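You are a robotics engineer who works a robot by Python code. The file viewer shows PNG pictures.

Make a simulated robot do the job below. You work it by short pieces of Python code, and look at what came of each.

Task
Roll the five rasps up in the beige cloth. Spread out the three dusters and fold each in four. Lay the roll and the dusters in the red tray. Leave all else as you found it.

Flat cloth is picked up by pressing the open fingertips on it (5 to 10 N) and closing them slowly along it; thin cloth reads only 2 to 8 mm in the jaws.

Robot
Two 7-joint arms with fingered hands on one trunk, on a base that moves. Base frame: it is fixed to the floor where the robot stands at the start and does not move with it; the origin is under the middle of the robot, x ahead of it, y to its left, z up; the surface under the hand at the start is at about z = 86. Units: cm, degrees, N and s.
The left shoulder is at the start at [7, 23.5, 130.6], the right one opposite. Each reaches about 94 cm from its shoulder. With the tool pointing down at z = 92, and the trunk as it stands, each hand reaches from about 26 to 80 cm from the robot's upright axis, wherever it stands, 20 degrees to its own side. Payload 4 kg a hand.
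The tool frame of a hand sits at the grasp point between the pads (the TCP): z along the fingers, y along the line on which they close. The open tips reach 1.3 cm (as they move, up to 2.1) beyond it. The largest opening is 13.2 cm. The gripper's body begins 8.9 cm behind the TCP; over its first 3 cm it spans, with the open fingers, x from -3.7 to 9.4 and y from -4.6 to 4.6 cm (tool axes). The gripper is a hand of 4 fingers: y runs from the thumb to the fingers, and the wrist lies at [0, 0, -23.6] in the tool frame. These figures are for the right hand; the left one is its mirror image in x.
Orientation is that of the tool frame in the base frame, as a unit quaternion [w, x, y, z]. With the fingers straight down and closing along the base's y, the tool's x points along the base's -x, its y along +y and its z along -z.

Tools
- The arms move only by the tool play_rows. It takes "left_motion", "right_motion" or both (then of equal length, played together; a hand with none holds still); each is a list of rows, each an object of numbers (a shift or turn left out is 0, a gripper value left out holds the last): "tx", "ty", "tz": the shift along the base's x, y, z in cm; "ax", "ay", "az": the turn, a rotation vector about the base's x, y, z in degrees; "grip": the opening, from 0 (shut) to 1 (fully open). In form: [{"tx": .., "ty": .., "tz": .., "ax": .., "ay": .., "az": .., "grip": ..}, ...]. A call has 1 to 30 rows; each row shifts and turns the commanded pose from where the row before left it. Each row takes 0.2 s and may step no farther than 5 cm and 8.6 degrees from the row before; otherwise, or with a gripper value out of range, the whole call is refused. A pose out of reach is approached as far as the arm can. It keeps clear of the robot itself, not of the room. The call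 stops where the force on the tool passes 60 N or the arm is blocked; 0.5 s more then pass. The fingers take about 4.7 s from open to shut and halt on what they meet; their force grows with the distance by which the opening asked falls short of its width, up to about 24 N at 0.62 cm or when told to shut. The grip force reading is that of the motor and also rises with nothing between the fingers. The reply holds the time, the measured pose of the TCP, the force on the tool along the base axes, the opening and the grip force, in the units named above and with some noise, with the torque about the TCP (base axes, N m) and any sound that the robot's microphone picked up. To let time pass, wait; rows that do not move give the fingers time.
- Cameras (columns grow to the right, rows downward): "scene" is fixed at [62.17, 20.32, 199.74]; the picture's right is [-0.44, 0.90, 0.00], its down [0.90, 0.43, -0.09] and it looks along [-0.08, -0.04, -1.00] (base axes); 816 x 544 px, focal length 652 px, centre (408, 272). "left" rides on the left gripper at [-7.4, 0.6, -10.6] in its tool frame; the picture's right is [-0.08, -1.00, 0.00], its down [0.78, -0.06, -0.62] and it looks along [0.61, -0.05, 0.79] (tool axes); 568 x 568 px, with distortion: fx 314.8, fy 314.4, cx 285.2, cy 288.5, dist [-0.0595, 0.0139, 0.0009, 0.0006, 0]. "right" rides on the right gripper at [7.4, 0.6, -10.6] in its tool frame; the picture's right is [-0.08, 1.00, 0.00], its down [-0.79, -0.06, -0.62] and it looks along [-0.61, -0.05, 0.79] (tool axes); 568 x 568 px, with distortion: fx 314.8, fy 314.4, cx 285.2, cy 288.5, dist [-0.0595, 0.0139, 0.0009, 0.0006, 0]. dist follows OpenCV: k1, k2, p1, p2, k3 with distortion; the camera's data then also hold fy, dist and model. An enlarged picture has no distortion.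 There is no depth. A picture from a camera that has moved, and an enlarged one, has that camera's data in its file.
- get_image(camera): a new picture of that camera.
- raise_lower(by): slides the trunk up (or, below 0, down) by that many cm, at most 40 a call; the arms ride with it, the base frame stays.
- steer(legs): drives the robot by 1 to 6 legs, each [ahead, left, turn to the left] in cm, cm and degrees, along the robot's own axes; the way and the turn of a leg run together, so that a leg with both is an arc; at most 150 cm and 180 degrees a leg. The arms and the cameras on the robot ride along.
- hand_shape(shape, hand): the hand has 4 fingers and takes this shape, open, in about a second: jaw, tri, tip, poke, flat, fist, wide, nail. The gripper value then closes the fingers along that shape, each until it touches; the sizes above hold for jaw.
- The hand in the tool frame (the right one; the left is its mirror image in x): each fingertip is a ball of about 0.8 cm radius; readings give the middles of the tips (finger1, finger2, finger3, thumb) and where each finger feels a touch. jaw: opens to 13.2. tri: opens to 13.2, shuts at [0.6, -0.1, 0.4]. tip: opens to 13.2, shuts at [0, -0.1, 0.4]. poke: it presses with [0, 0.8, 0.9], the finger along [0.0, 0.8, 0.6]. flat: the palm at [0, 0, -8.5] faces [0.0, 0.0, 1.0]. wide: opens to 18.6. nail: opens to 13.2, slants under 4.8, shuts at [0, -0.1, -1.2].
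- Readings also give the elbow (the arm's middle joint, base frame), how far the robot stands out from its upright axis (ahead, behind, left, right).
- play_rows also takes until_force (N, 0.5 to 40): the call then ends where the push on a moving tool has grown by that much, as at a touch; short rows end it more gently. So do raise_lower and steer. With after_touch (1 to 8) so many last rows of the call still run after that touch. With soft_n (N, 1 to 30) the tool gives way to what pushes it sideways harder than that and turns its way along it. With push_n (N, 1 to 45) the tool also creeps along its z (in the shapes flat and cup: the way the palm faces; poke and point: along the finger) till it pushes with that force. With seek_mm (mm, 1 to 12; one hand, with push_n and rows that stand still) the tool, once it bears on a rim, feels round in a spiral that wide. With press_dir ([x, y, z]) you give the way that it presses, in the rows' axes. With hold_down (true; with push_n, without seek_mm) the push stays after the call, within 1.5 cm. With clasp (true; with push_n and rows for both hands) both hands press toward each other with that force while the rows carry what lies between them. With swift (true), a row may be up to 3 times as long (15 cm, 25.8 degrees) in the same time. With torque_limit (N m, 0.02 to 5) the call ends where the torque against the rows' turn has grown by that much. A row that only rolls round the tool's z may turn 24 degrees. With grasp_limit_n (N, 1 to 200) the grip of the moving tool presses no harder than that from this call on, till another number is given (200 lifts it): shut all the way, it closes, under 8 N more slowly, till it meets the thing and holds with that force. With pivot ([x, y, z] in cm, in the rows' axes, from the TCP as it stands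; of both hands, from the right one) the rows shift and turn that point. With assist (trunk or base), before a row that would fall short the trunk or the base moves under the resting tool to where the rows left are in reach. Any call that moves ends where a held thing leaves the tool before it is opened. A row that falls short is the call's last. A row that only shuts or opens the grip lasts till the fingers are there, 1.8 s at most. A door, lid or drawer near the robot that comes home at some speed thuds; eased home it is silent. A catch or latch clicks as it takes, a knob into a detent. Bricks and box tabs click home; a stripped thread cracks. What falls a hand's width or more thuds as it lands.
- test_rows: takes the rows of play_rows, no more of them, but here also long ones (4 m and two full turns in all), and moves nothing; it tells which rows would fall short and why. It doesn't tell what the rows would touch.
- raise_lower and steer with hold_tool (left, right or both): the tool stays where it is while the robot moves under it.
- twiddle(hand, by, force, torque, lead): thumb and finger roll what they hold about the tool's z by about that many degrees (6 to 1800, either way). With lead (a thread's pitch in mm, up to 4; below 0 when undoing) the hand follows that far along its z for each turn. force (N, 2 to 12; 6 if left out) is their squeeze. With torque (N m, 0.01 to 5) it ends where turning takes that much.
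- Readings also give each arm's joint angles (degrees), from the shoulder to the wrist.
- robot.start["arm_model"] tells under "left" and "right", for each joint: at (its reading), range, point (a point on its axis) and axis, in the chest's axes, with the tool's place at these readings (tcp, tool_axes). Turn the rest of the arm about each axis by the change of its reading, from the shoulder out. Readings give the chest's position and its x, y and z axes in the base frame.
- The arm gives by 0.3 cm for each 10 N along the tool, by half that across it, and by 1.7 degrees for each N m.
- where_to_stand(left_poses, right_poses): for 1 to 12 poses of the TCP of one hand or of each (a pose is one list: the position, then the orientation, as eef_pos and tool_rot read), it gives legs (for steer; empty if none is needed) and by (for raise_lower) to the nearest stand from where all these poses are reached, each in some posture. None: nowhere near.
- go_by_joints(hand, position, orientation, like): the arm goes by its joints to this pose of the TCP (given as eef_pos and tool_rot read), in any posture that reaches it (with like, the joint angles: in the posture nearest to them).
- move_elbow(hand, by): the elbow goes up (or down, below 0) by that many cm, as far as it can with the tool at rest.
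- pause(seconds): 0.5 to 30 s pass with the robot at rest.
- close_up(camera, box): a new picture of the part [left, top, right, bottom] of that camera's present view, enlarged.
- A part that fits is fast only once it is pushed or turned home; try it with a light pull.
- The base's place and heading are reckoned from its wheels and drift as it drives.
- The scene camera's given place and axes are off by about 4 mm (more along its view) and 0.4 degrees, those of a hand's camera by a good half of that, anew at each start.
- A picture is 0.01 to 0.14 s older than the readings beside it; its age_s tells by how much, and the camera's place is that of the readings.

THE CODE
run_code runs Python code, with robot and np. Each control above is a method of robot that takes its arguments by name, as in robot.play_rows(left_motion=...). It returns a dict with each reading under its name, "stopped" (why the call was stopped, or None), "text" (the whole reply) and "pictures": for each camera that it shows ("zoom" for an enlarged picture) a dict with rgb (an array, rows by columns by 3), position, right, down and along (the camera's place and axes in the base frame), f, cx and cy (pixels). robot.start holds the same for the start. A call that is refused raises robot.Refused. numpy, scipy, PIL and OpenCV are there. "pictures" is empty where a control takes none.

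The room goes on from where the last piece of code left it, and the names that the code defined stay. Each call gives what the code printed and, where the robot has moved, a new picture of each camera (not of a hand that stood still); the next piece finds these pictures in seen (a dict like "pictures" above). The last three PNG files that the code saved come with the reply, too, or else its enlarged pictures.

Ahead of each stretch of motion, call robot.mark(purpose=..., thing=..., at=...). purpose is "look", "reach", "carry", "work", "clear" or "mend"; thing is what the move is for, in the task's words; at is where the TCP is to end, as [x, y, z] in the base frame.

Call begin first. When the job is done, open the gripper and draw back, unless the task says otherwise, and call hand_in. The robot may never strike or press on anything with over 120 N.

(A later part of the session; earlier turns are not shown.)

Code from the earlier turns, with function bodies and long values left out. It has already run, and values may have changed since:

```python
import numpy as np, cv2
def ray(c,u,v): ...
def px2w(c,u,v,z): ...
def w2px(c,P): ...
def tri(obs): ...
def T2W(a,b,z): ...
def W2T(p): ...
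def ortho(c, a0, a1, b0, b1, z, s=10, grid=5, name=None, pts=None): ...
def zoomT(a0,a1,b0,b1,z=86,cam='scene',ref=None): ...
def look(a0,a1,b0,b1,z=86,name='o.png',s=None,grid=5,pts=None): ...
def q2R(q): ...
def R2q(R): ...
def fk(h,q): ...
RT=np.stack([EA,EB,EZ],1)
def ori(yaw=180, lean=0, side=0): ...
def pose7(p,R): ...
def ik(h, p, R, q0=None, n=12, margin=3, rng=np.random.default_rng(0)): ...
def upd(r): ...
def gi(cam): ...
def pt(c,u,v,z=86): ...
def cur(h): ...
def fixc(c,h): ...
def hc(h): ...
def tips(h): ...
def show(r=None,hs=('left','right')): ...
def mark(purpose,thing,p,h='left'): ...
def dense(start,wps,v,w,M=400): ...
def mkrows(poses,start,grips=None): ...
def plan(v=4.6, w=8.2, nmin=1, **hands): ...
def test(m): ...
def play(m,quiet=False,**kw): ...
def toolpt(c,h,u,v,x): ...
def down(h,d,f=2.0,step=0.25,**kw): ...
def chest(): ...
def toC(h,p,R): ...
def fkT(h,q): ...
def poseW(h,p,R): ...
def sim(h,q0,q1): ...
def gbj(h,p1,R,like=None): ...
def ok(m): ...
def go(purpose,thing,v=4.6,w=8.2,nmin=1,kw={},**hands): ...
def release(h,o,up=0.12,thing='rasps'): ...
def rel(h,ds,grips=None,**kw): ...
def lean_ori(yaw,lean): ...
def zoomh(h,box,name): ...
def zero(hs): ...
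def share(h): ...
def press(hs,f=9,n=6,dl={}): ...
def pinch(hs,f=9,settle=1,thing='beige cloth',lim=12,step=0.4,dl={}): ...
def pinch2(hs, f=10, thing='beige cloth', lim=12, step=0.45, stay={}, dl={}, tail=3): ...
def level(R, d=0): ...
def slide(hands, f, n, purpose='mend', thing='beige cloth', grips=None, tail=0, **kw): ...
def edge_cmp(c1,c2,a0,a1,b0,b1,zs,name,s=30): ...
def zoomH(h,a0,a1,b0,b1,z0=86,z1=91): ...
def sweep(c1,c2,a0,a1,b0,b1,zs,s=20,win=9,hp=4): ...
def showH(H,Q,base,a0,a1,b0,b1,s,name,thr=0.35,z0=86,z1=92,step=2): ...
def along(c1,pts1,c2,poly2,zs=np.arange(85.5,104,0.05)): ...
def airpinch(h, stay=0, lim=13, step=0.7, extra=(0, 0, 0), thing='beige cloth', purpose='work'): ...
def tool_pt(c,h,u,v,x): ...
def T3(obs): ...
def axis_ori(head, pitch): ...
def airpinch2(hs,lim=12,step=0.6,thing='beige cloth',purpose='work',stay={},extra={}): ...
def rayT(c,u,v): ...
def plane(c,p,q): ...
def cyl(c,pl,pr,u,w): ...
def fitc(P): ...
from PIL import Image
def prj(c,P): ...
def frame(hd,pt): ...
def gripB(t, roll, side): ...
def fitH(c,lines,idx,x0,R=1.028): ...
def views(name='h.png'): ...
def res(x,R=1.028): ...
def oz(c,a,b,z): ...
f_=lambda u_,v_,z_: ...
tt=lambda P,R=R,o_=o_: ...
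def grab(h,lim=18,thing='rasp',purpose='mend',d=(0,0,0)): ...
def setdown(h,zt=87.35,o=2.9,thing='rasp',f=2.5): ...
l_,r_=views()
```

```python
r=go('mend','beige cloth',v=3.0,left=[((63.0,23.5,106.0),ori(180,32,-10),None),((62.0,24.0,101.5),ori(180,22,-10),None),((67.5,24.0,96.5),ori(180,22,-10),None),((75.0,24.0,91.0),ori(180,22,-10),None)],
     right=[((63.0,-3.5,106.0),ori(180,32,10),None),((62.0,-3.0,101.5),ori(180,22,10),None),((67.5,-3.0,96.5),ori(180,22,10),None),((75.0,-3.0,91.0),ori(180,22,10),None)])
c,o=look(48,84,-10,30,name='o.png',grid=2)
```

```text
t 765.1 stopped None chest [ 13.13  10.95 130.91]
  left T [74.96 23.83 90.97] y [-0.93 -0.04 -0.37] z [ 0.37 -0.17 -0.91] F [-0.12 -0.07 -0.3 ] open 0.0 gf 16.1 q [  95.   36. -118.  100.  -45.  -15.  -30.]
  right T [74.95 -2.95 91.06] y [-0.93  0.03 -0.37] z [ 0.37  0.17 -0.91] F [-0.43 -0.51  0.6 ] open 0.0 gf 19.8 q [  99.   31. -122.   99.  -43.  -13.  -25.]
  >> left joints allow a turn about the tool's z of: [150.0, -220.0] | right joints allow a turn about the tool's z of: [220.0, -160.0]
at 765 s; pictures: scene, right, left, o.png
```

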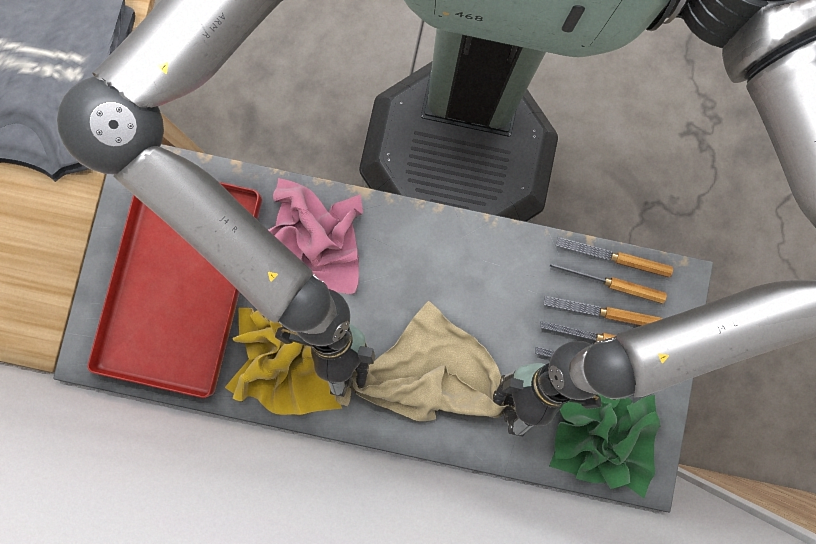

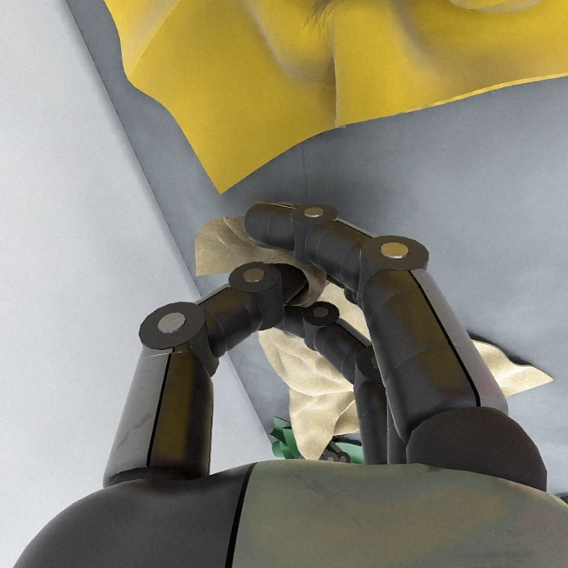

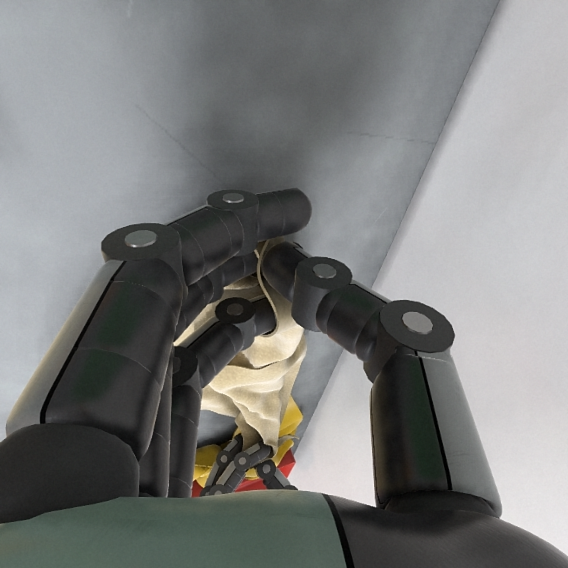

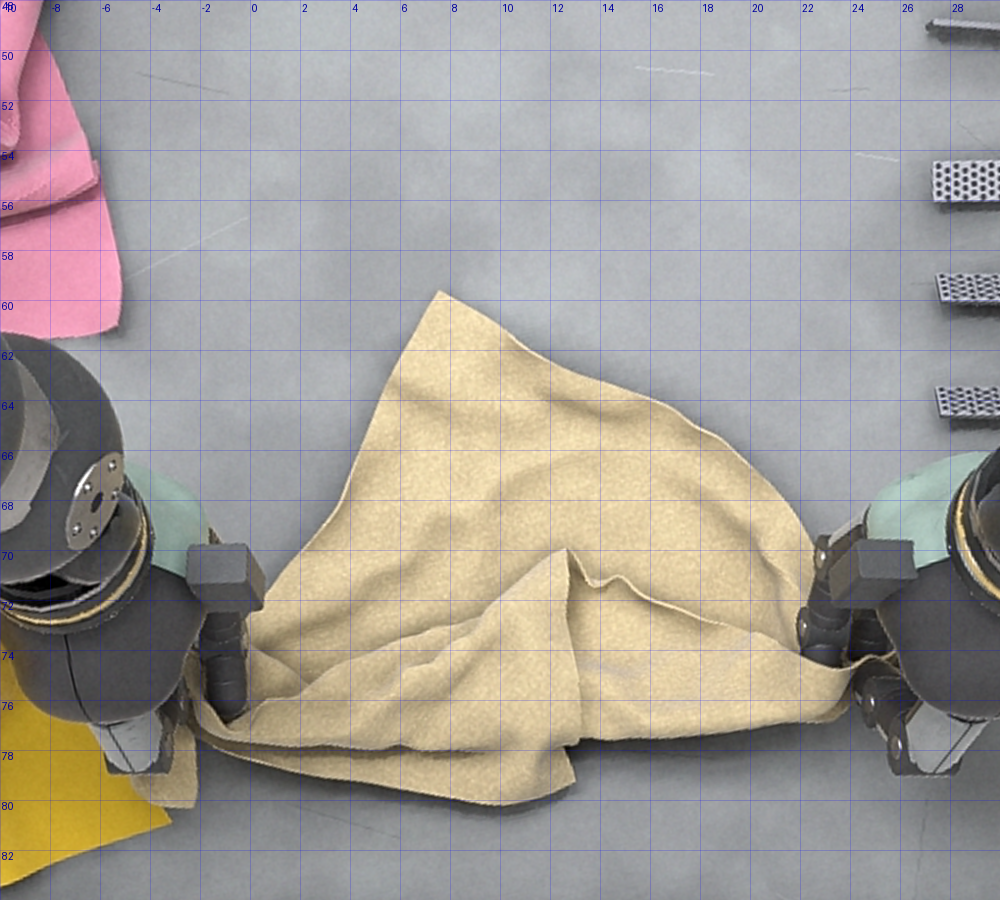

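```python
r=release('right',6.0,up=0,thing='beige cloth')
RR=ori(156,0,0)
r=go('mend','beige cloth',v=4.0,right=[((73.5,-4.5,96.0),ori(178,18,10),6.0),((66.0,6.0,94.5),ori(162,4,2),3.9),((64.1,8.55,90.5),RR,3.9)])
l_,r_=views()
o=ortho(r_,56,72,0,16,86.3,s=55,grid=1,name='o.png',pts=None)
print(tips('right'))
```

```text
t 766.4 stopped None chest [ 13.14  10.94 130.91]
  right T [74.95 -2.95 91.04] y [-0.93  0.03 -0.37] z [ 0.37  0.17 -0.91] F [-0.38 -0.73  0.5 ] open 5.92 gf 0.1 q [  99.   31. -122.   99.  -43.  -13.  -25.]
  >> left_mean force: [-0.05, -0.04, -0.18] | right_mean force: [-0.09, -0.59, 0.7] | right joints allow a turn about the tool's z of: [220.0, -160.0]
t 768.6 stopped None chest [ 13.17  11.02 130.69]
  right T [64.09  8.61 90.5 ] y [-0.91  0.41 -0.  ] z [-0.   -0.01 -1.  ] F [-1.14 -0.45  0.2 ] open 3.84 gf 0.1 q [  96.    8. -114.   89.  -67.    6.   16.]
  >> right joints allow a turn about the tool's z of: [160.0, -200.0]
[[60.64  7.66 90.  ]
 [61.59  9.7  89.99]
 [62.42 11.88 90.  ]
 [66.73  7.44 90.14]]
at 769 s; pictures: scene, right, h.png, o.png
```

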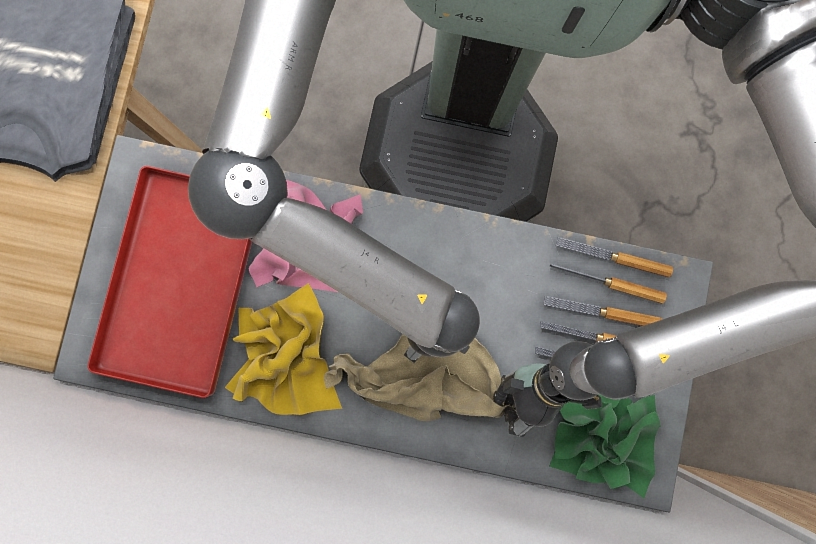

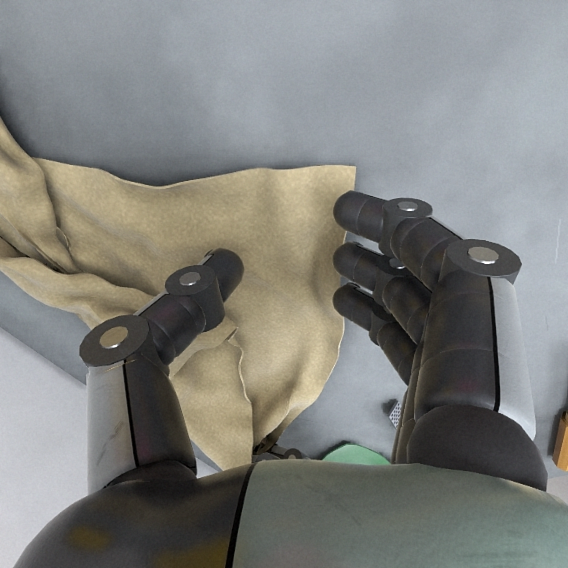

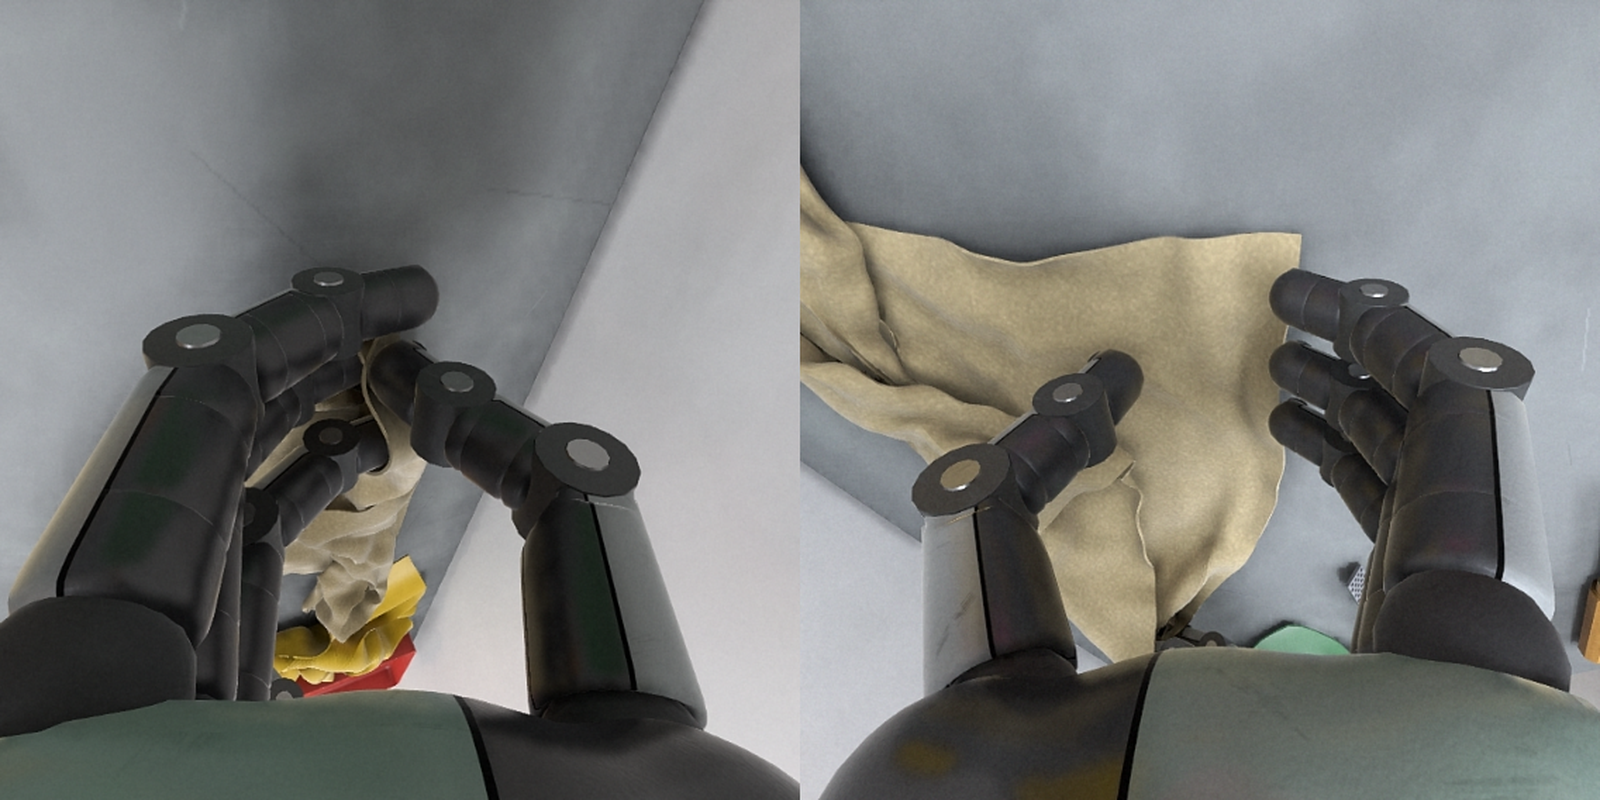

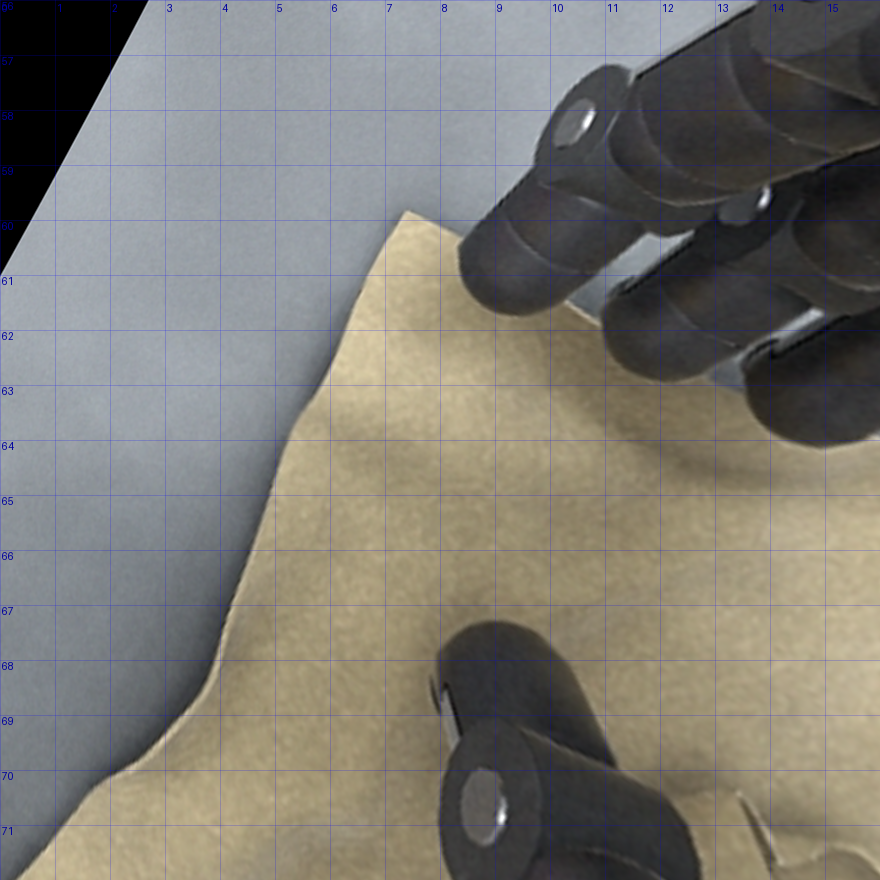

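```python
RR=ori(152,0,0)
r=go('mend','beige cloth',v=2.0,right=[((64.55,8.3,88.1),RR,4.0)])
zero(['right'])
r=down('right',0.9,f=2.5,step=0.25)
r=press(['right'],f=10,n=4)
r=pinch2(['right'],f=10,lim=14)
z1=zoomh('right',[160,150,400,390],'z1.png')
```

```text
t 769.5 stopped None chest [ 13.17  11.01 130.69]
  right T [64.6   8.22 88.05] y [-0.88  0.47  0.  ] z [-0.  0. -1.] F [-0.58 -0.27  1.  ] open 3.98 gf 0.0 q [  93.    8. -115.   86.  -66.    4.   17.]
  >> right joints allow a turn about the tool's z of: [160.0, -210.0]
t 770.9 stopped stopped in row 4 (right hand): the force on the tool changed by as much as was asked; the commanded pose now lies on the row's line, as far along as the tool got chest [ 13.16  11.02 130.68]
  right T [64.64  8.25 87.56] y [-0.88  0.47  0.  ] z [-0.  0. -1.] F [-0.12 -0.07  1.4 ] open 4.01 gf 0.0 q [  92.    8. -115.   86.  -66.    4.   17.]
  >> right joints allow a turn about the tool's z of: [160.0, -200.0] | stopped in row 4 (right hand): the force on the tool changed by as much as was asked; the commanded pose now lies on the row's line, as far along as the tool got
right thumb share,F,x (0.25, 9.0, -0.5) z 87.51 tips z [0.52 0.45 0.49 0.34] [0.13, 0.03, 0.04] None
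t 775.1 stopped None chest [ 12.98  11.03 130.7 ]
  right T [64.57  8.38 87.38] y [-0.88  0.47  0.01] z [-0.    0.01 -1.  ] F [-2.04  0.49 13.7 ] open 0.95 gf 13.6 q [  92.    8. -115.   85.  -65.    4.   16.]
  >> left_mean force: [-0.04, -0.38, -0.1] | right_mean force: [-1.31, -0.24, 9.68] | right joints allow a turn about the tool's z of: [160.0, -200.0]
right [[2.3, 0.74, 0.28], [-0.05, 1.57, 0.4], [-2.31, 0.72, 0.33], [0.01, -0.69, -0.02]]
at 775 s; pictures: scene, right, z1.png
```

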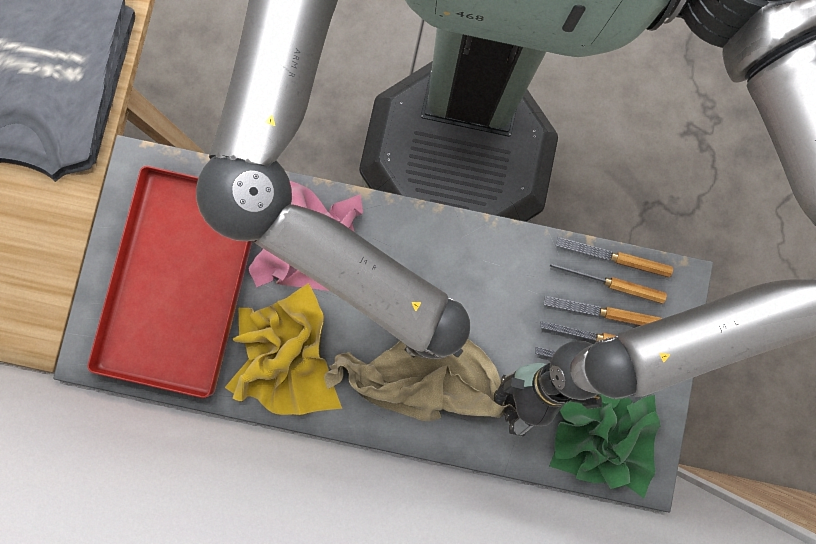

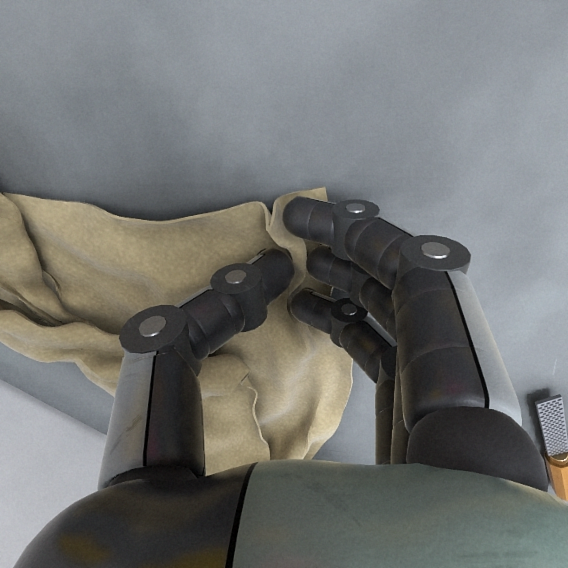

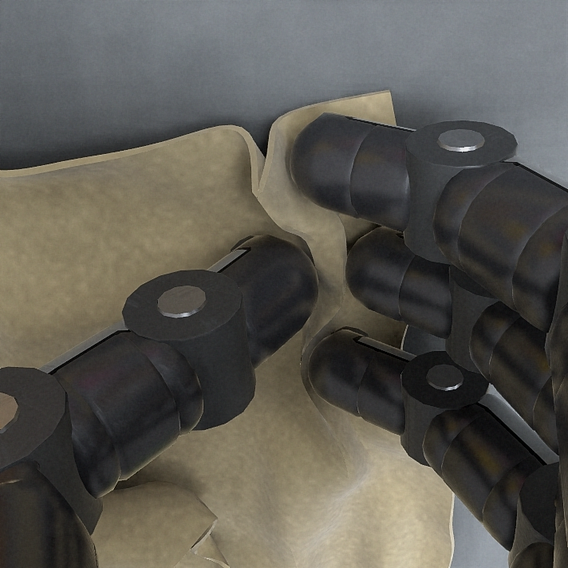

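```python
r=go('mend','beige cloth',v=3.5,right=[((64.5,8.0,91.0),ori(153,0,0),None),((66.0,4.0,105.0),ori(170,8,4),None),((70.0,0.8,124.0),ori(180,25,8),None)],
     left=[((74.0,23.8,93.5),ori(180,20,-10),None),((70.0,23.0,106.0),ori(180,20,-9),None),((70.0,21.8,124.0),ori(180,25,-8),None)])
l_,r_=views()
c,o=look(55,84,-10,30,name='o.png',z=105)
```

```text
t 778.9 stopped None chest [ 13.04  10.93 130.66]
  right T [ 69.93   0.69 123.55] y [-0.9   0.03 -0.43] z [ 0.43  0.13 -0.89] F [-0.07 -0.29  0.5 ] open 0.0 gf 14.0 q [ 132.   30. -104.  109.  -72.   12.   -8.]
  left T [ 70.06  21.68 123.99] y [-0.91 -0.03 -0.42] z [ 0.42 -0.13 -0.9 ] F [ 0.27 -0.17 -0.3 ] open 0.0 gf 15.6 q [ 134.   35. -107.  111.  -71.   14.  -12.]
  >> left joints allow a turn about the tool's z of: [170.0, -180.0] | right joints allow a turn about the tool's z of: [180.0, -170.0]
at 780 s; pictures: scene, right, left, h.png, o.png
```

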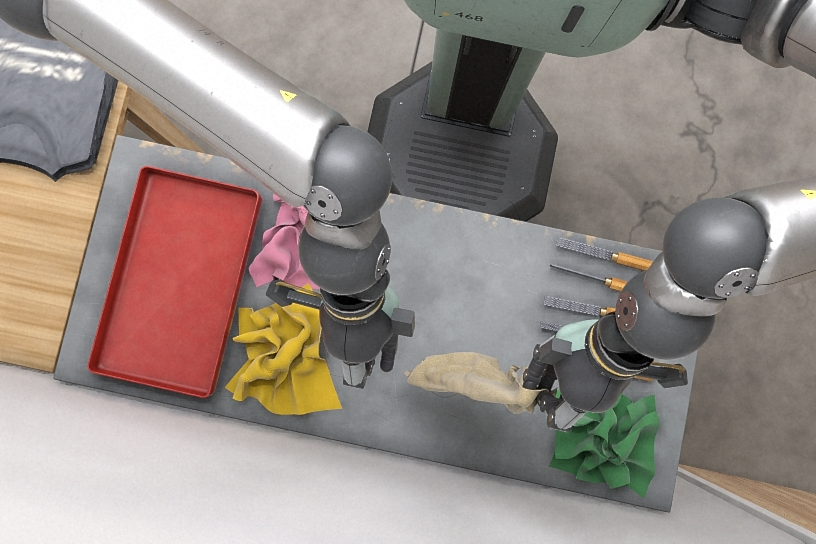

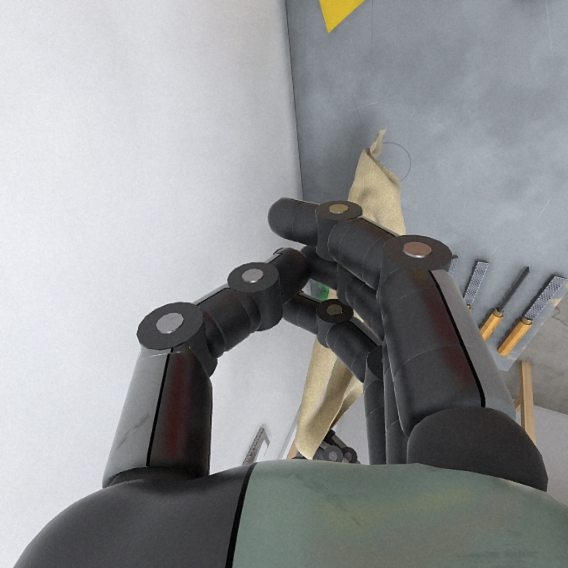

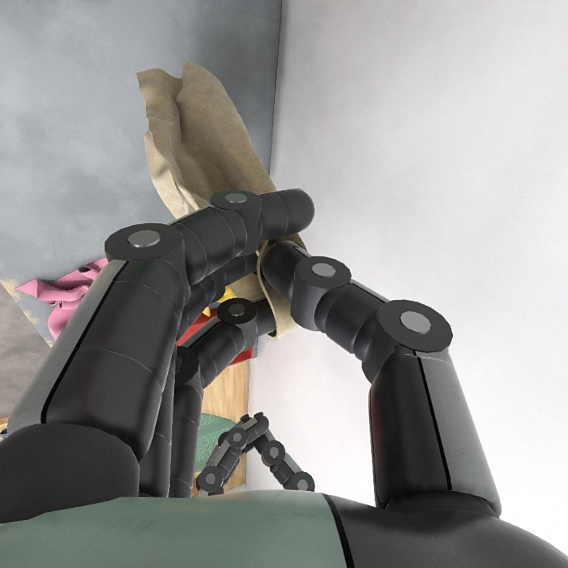

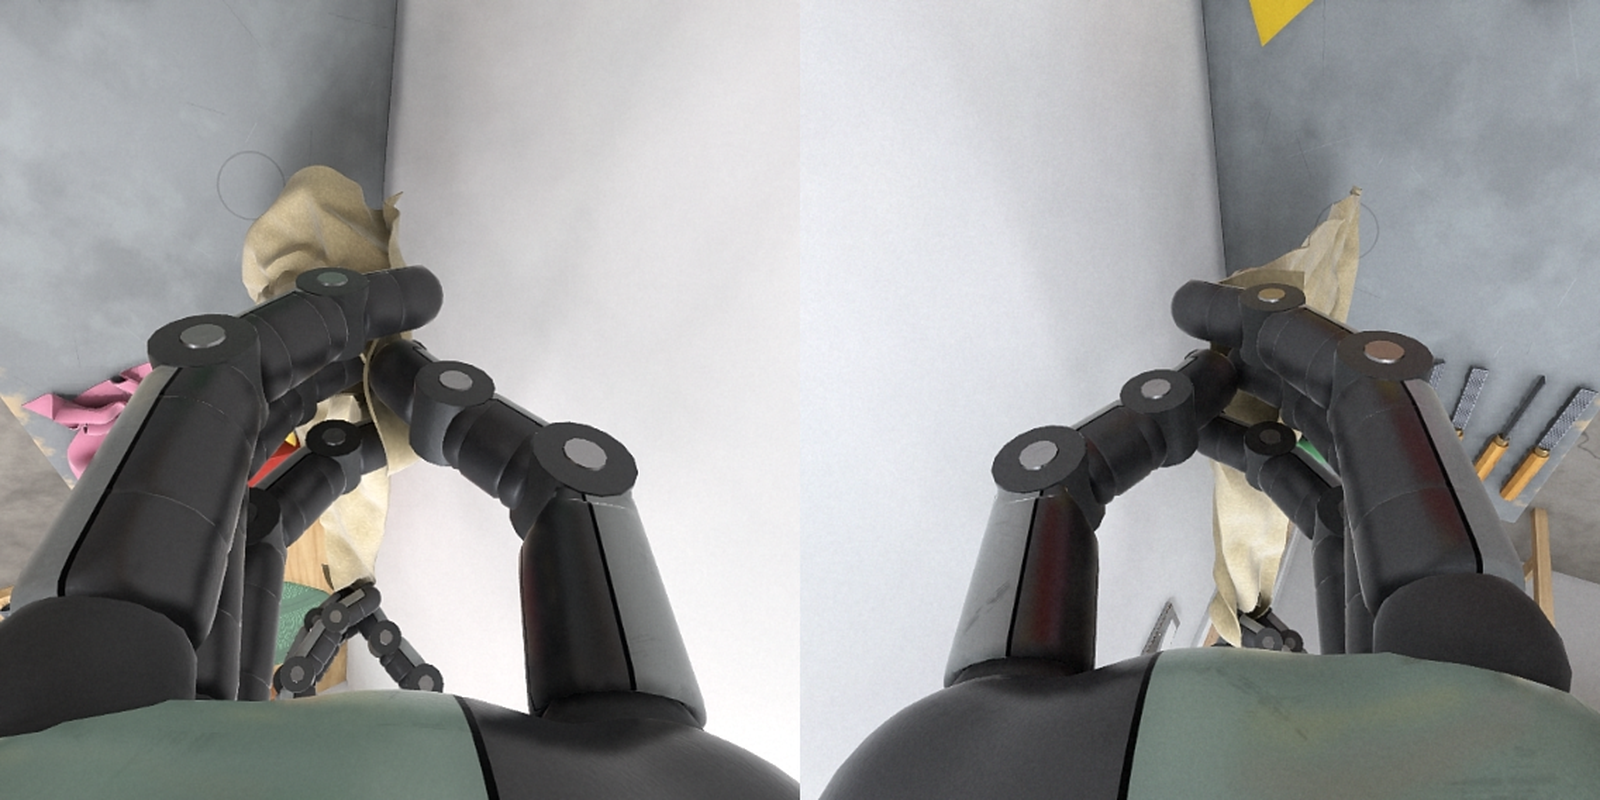

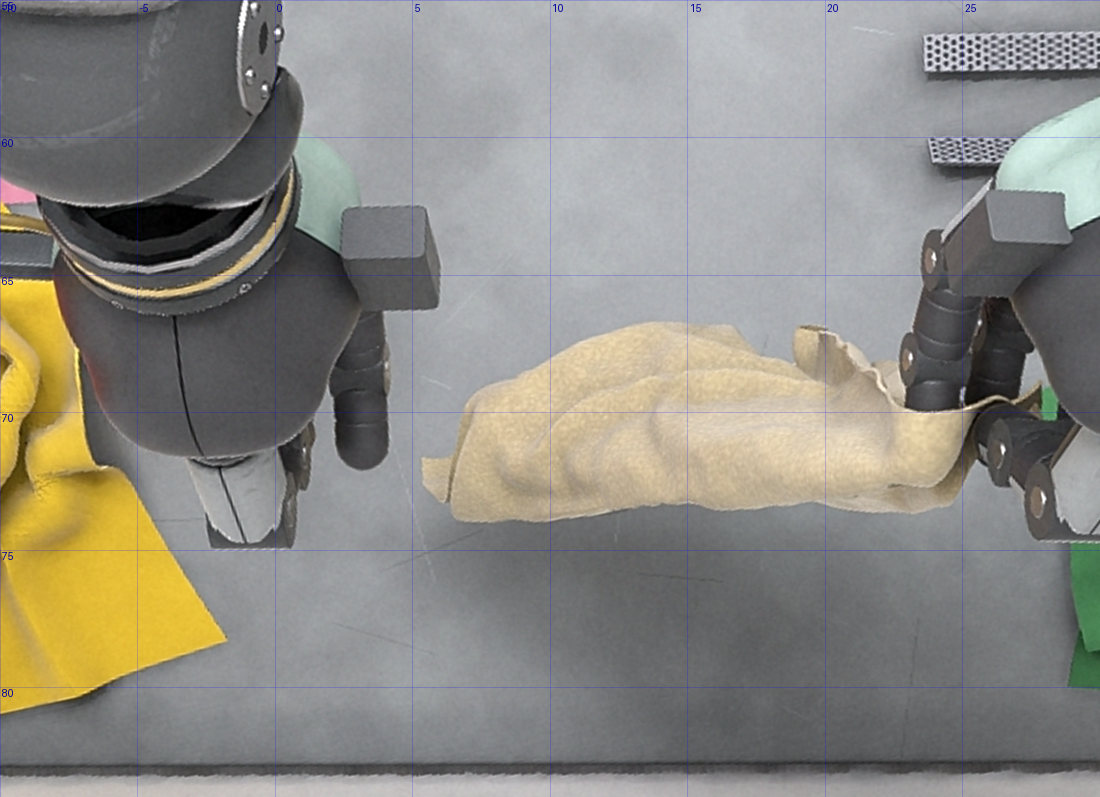

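```python
r=upd(robot.pause(seconds=2))
l_,r_=views()
z2=zoomh('right',[270,110,470,470],'z2.png')
c,o=look(55,84,0,35,name='o.png',z=105)
```

```text
at 787 s; pictures: scene, h.png, z2.png, o.png
```

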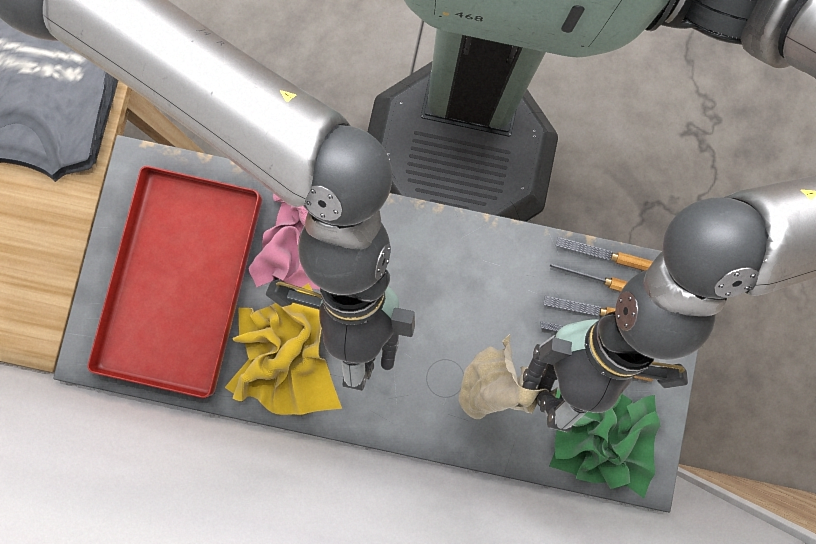

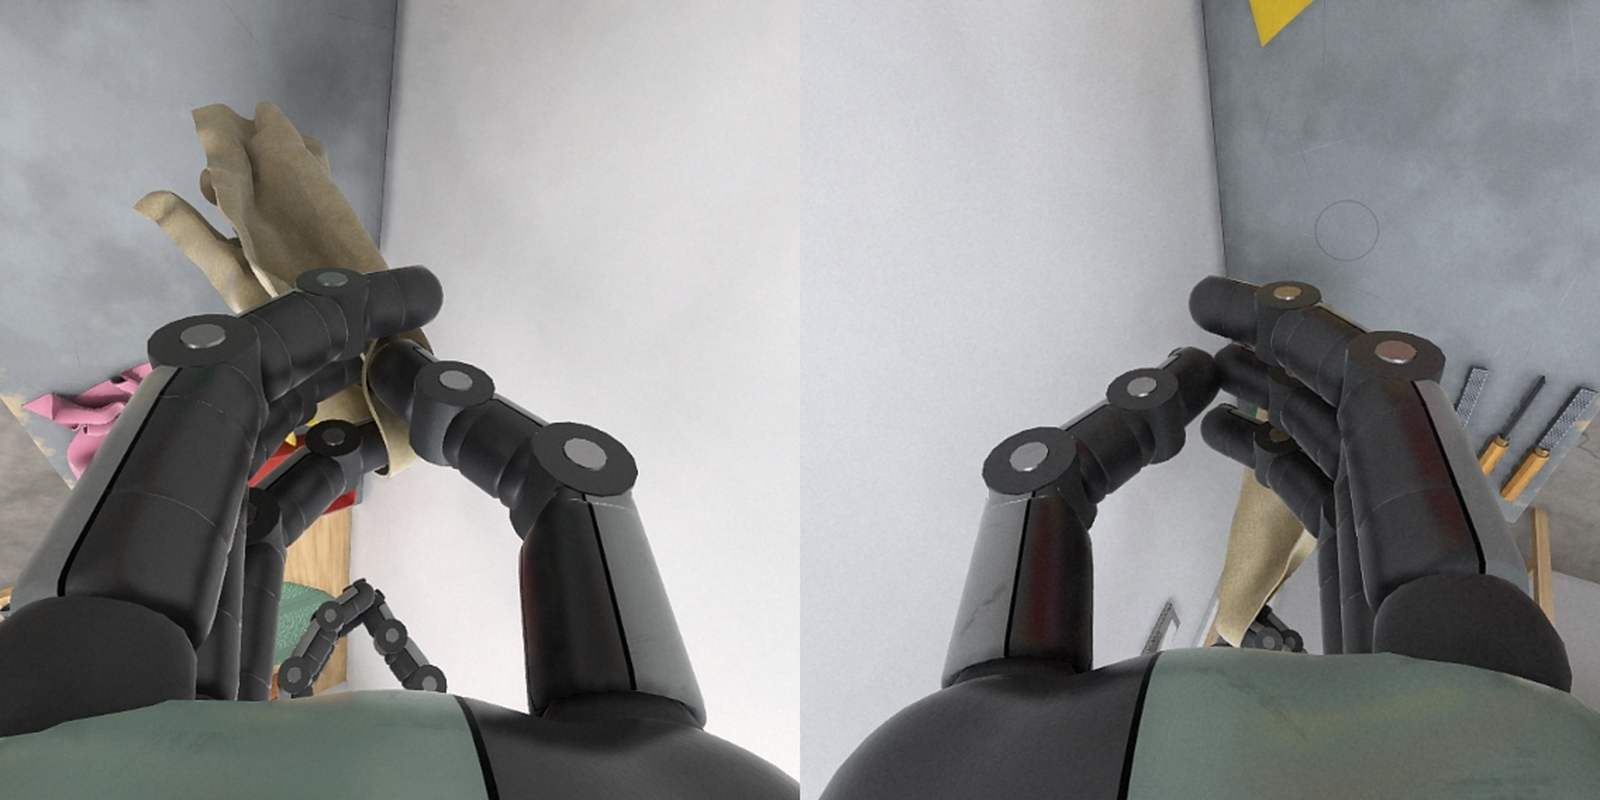

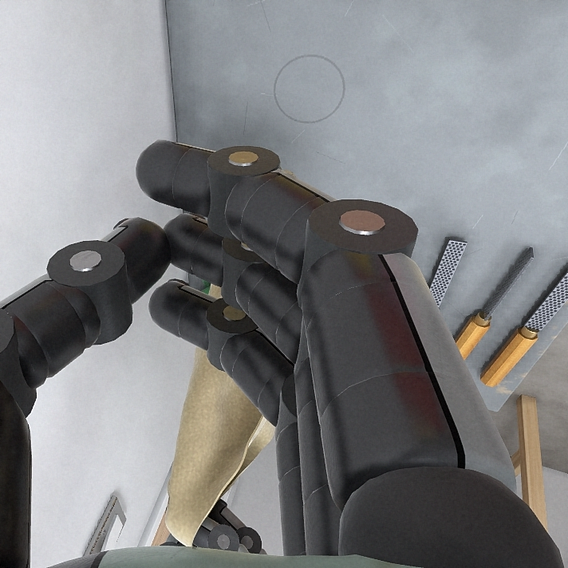

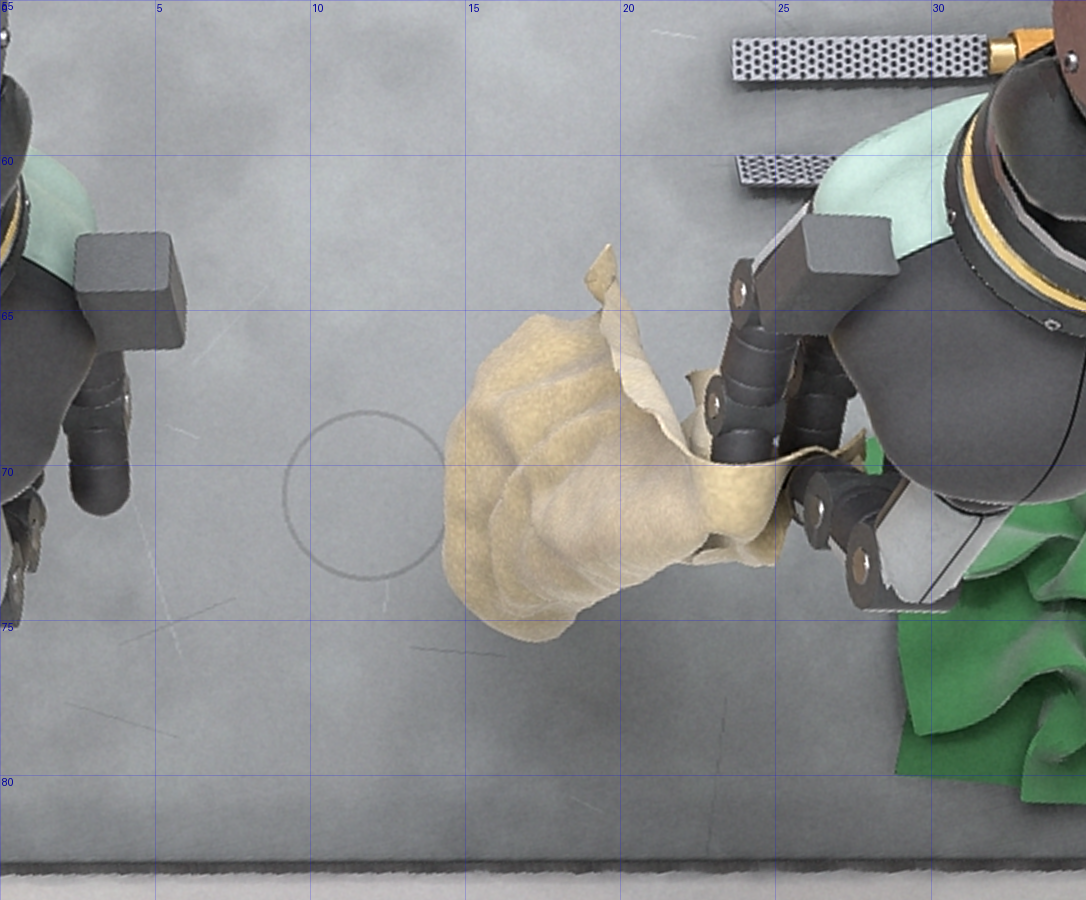

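```python
RR=ori(180,0,50)
r=go('mend','beige cloth',v=4.0,right=[((60.0,-2.0,106.0),RR,6.0)])
l_,r_=views()
z2=zoomh('right',[150,150,450,500],'z2.png');Image.fromarray(z2['rgb'][::-1,::-1]).resize((z2['rgb'].shape[1]*3//2,z2['rgb'].shape[0]*3//2),Image.LANCZOS).save('z2.png')
```

```text
t 789.5 stopped None chest [ 13.04  10.84 130.63]
  right T [ 60.1   -1.94 106.02] y [-1. -0. -0.] z [ 0.    0.77 -0.64] F [-0.13 -1.41  1.1 ] open 5.98 gf 0.1 q [ 100.   65. -110.  118.  -36.   26.  -27.]
  >> right joints allow a turn about the tool's z of: [200.0, -150.0]
at 790 s; pictures: scene, right, h.png, z2.png
```

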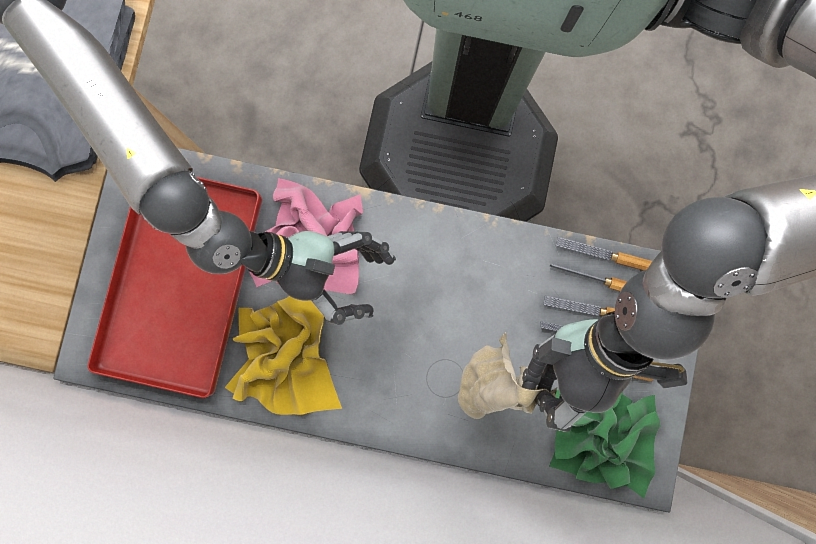

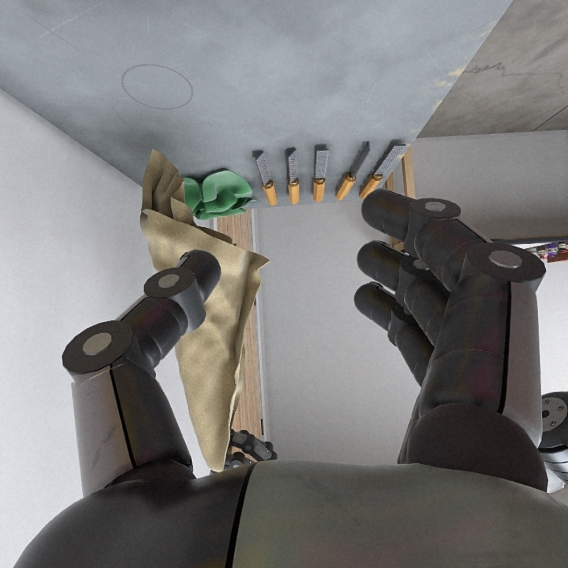

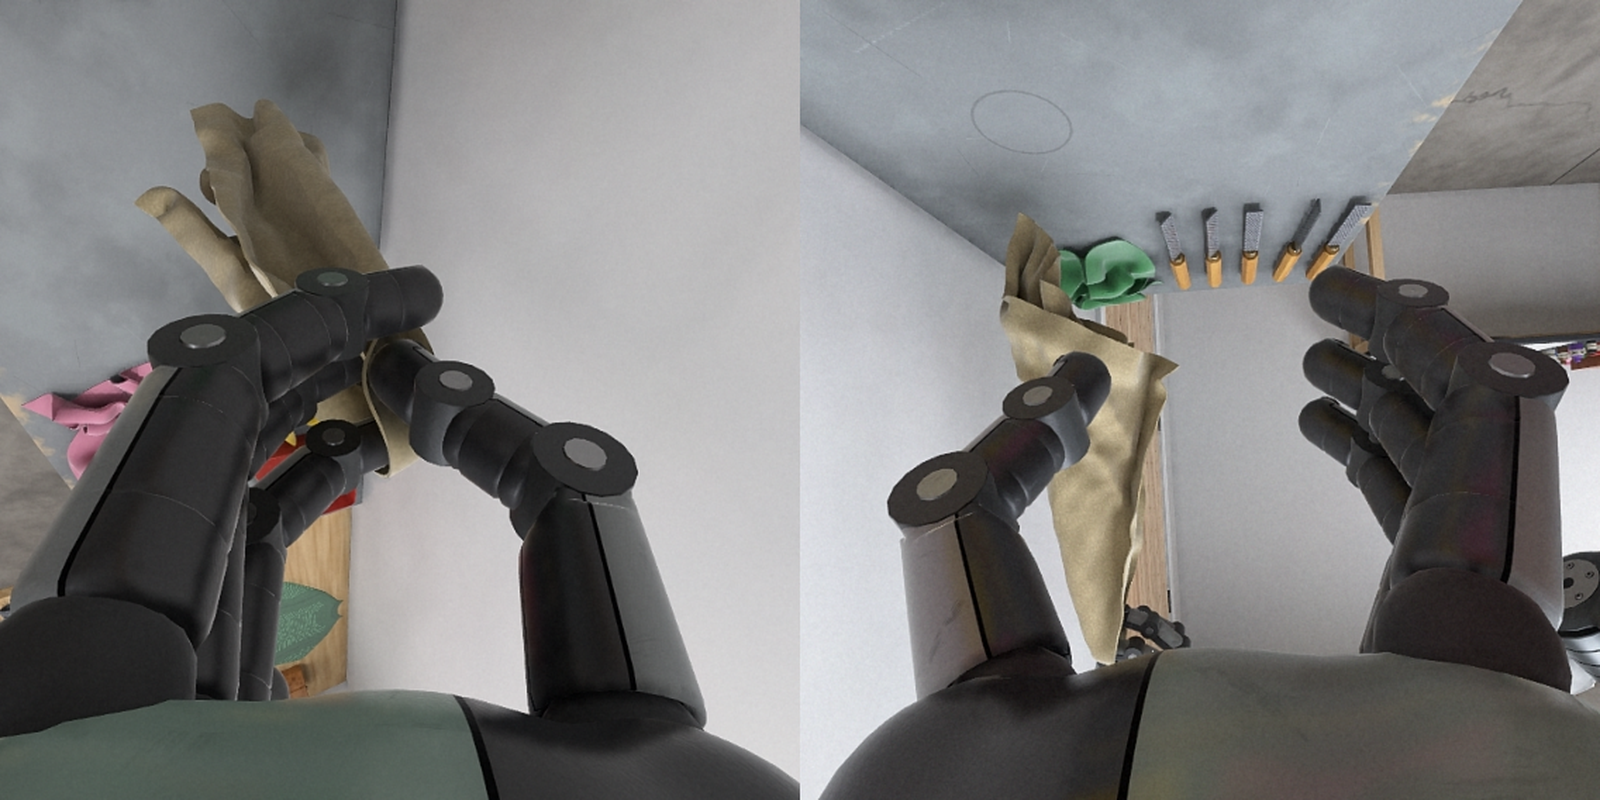

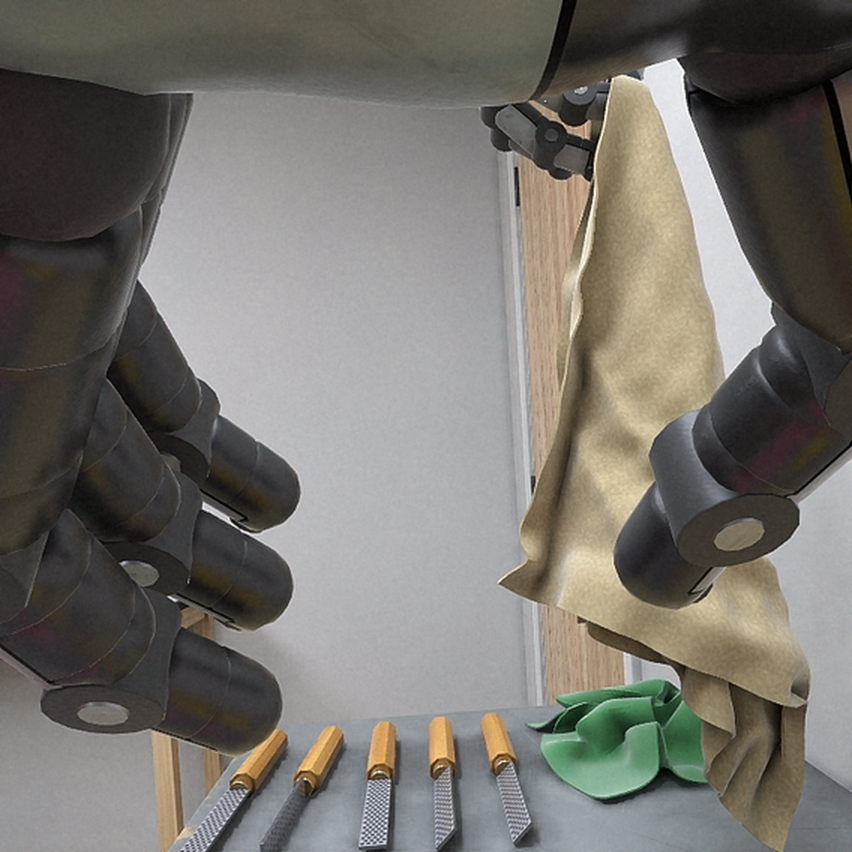

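```python
z1=zoomh('left',[80,50,280,250],'z1.png')
z2=zoomh('right',[190,200,330,340],'z2.png')
c,o=look(58,80,10,30,name='o.png',z=101,grid=2)
```

```text
at 790 s; pictures: z1.png, z2.png, o.png
```

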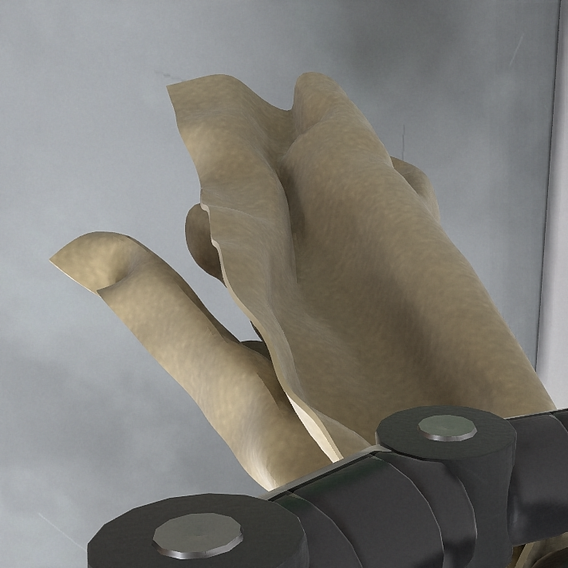

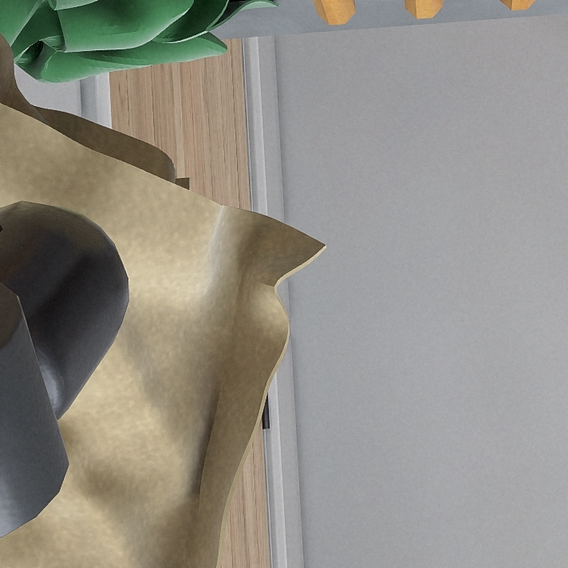

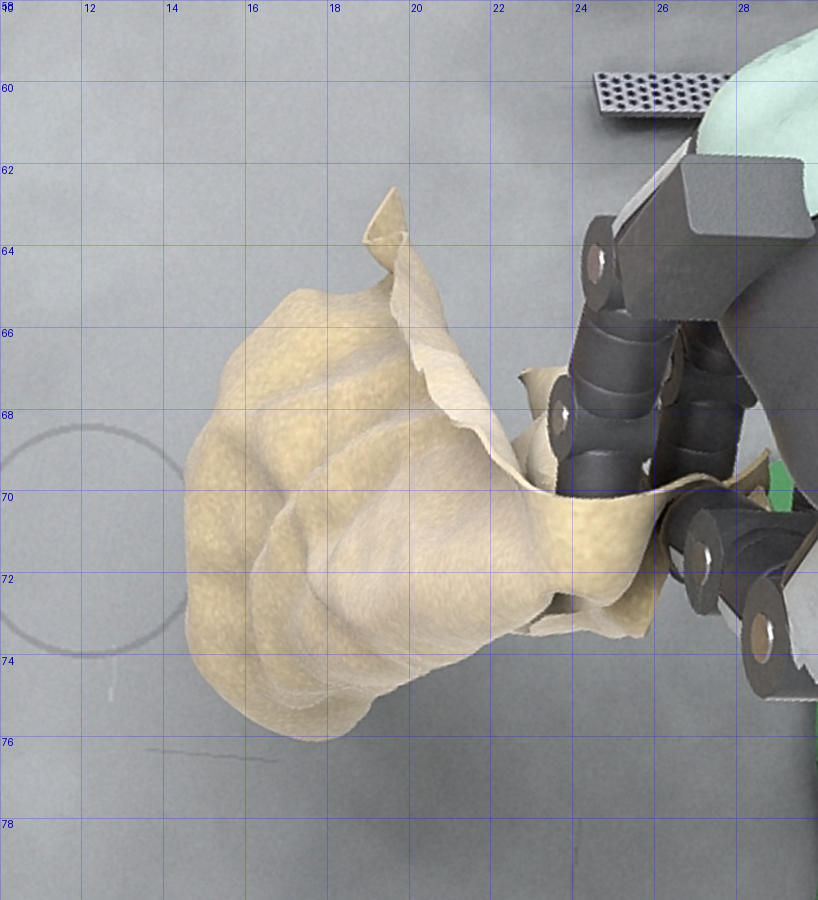

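```python
print('K4',T3([(z1,50,261),(z2,326,245),(c,*oz(c,62.6,19.6,101))]))
print('K2',T3([(z1,167,86),(z2,188,179),(c,*oz(c,67.1,22.7,101))]))
print('curl',T3([(z2,275,287),(c,*oz(c,63.9,18.9,101))]),T3([(z2,288,330),(c,*oz(c,63.7,19.9,101))]),T3([(z1,98,292),(z2,288,330)]))
print('hem up',T3([(z2,220,550),(c,*oz(c,65.8,19.6,101))]),T3([(z2,220,550),(c,*oz(c,66.0,20.8,101))]))
print('lower edge',T3([(z2,225,207),(c,*oz(c,65.1,17.4,101))]),T3([(z2,140,168),(c,*oz(c,67.0,15.5,101))]))
```

```text
K4 (array([ 62.66,  19.4 , 102.68]), [0.07, 0.04, 0.05])
K2 (array([67.09, 23.08, 99.9 ]), [0.17, 0.07, 0.18])
curl (array([ 63.95,  18.5 , 103.87]), [0.01, 0.01]) (array([ 63.77,  19.3 , 104.98]), [0.01, 0.01]) (array([ 63.82,  19.4 , 104.97]), [0.03, 0.03])
hem up (array([ 65.73,  18.18, 110.73]), [0.01, 0.01]) (array([ 65.92,  19.24, 110.85]), [0.0, 0.0])
lower edge (array([ 65.05,  17.3 , 101.84]), [0.05, 0.05]) (array([ 66.88,  15.52, 101.04]), [0.13, 0.13])
at 790 s; pictures: none, as the robot has not moved
```

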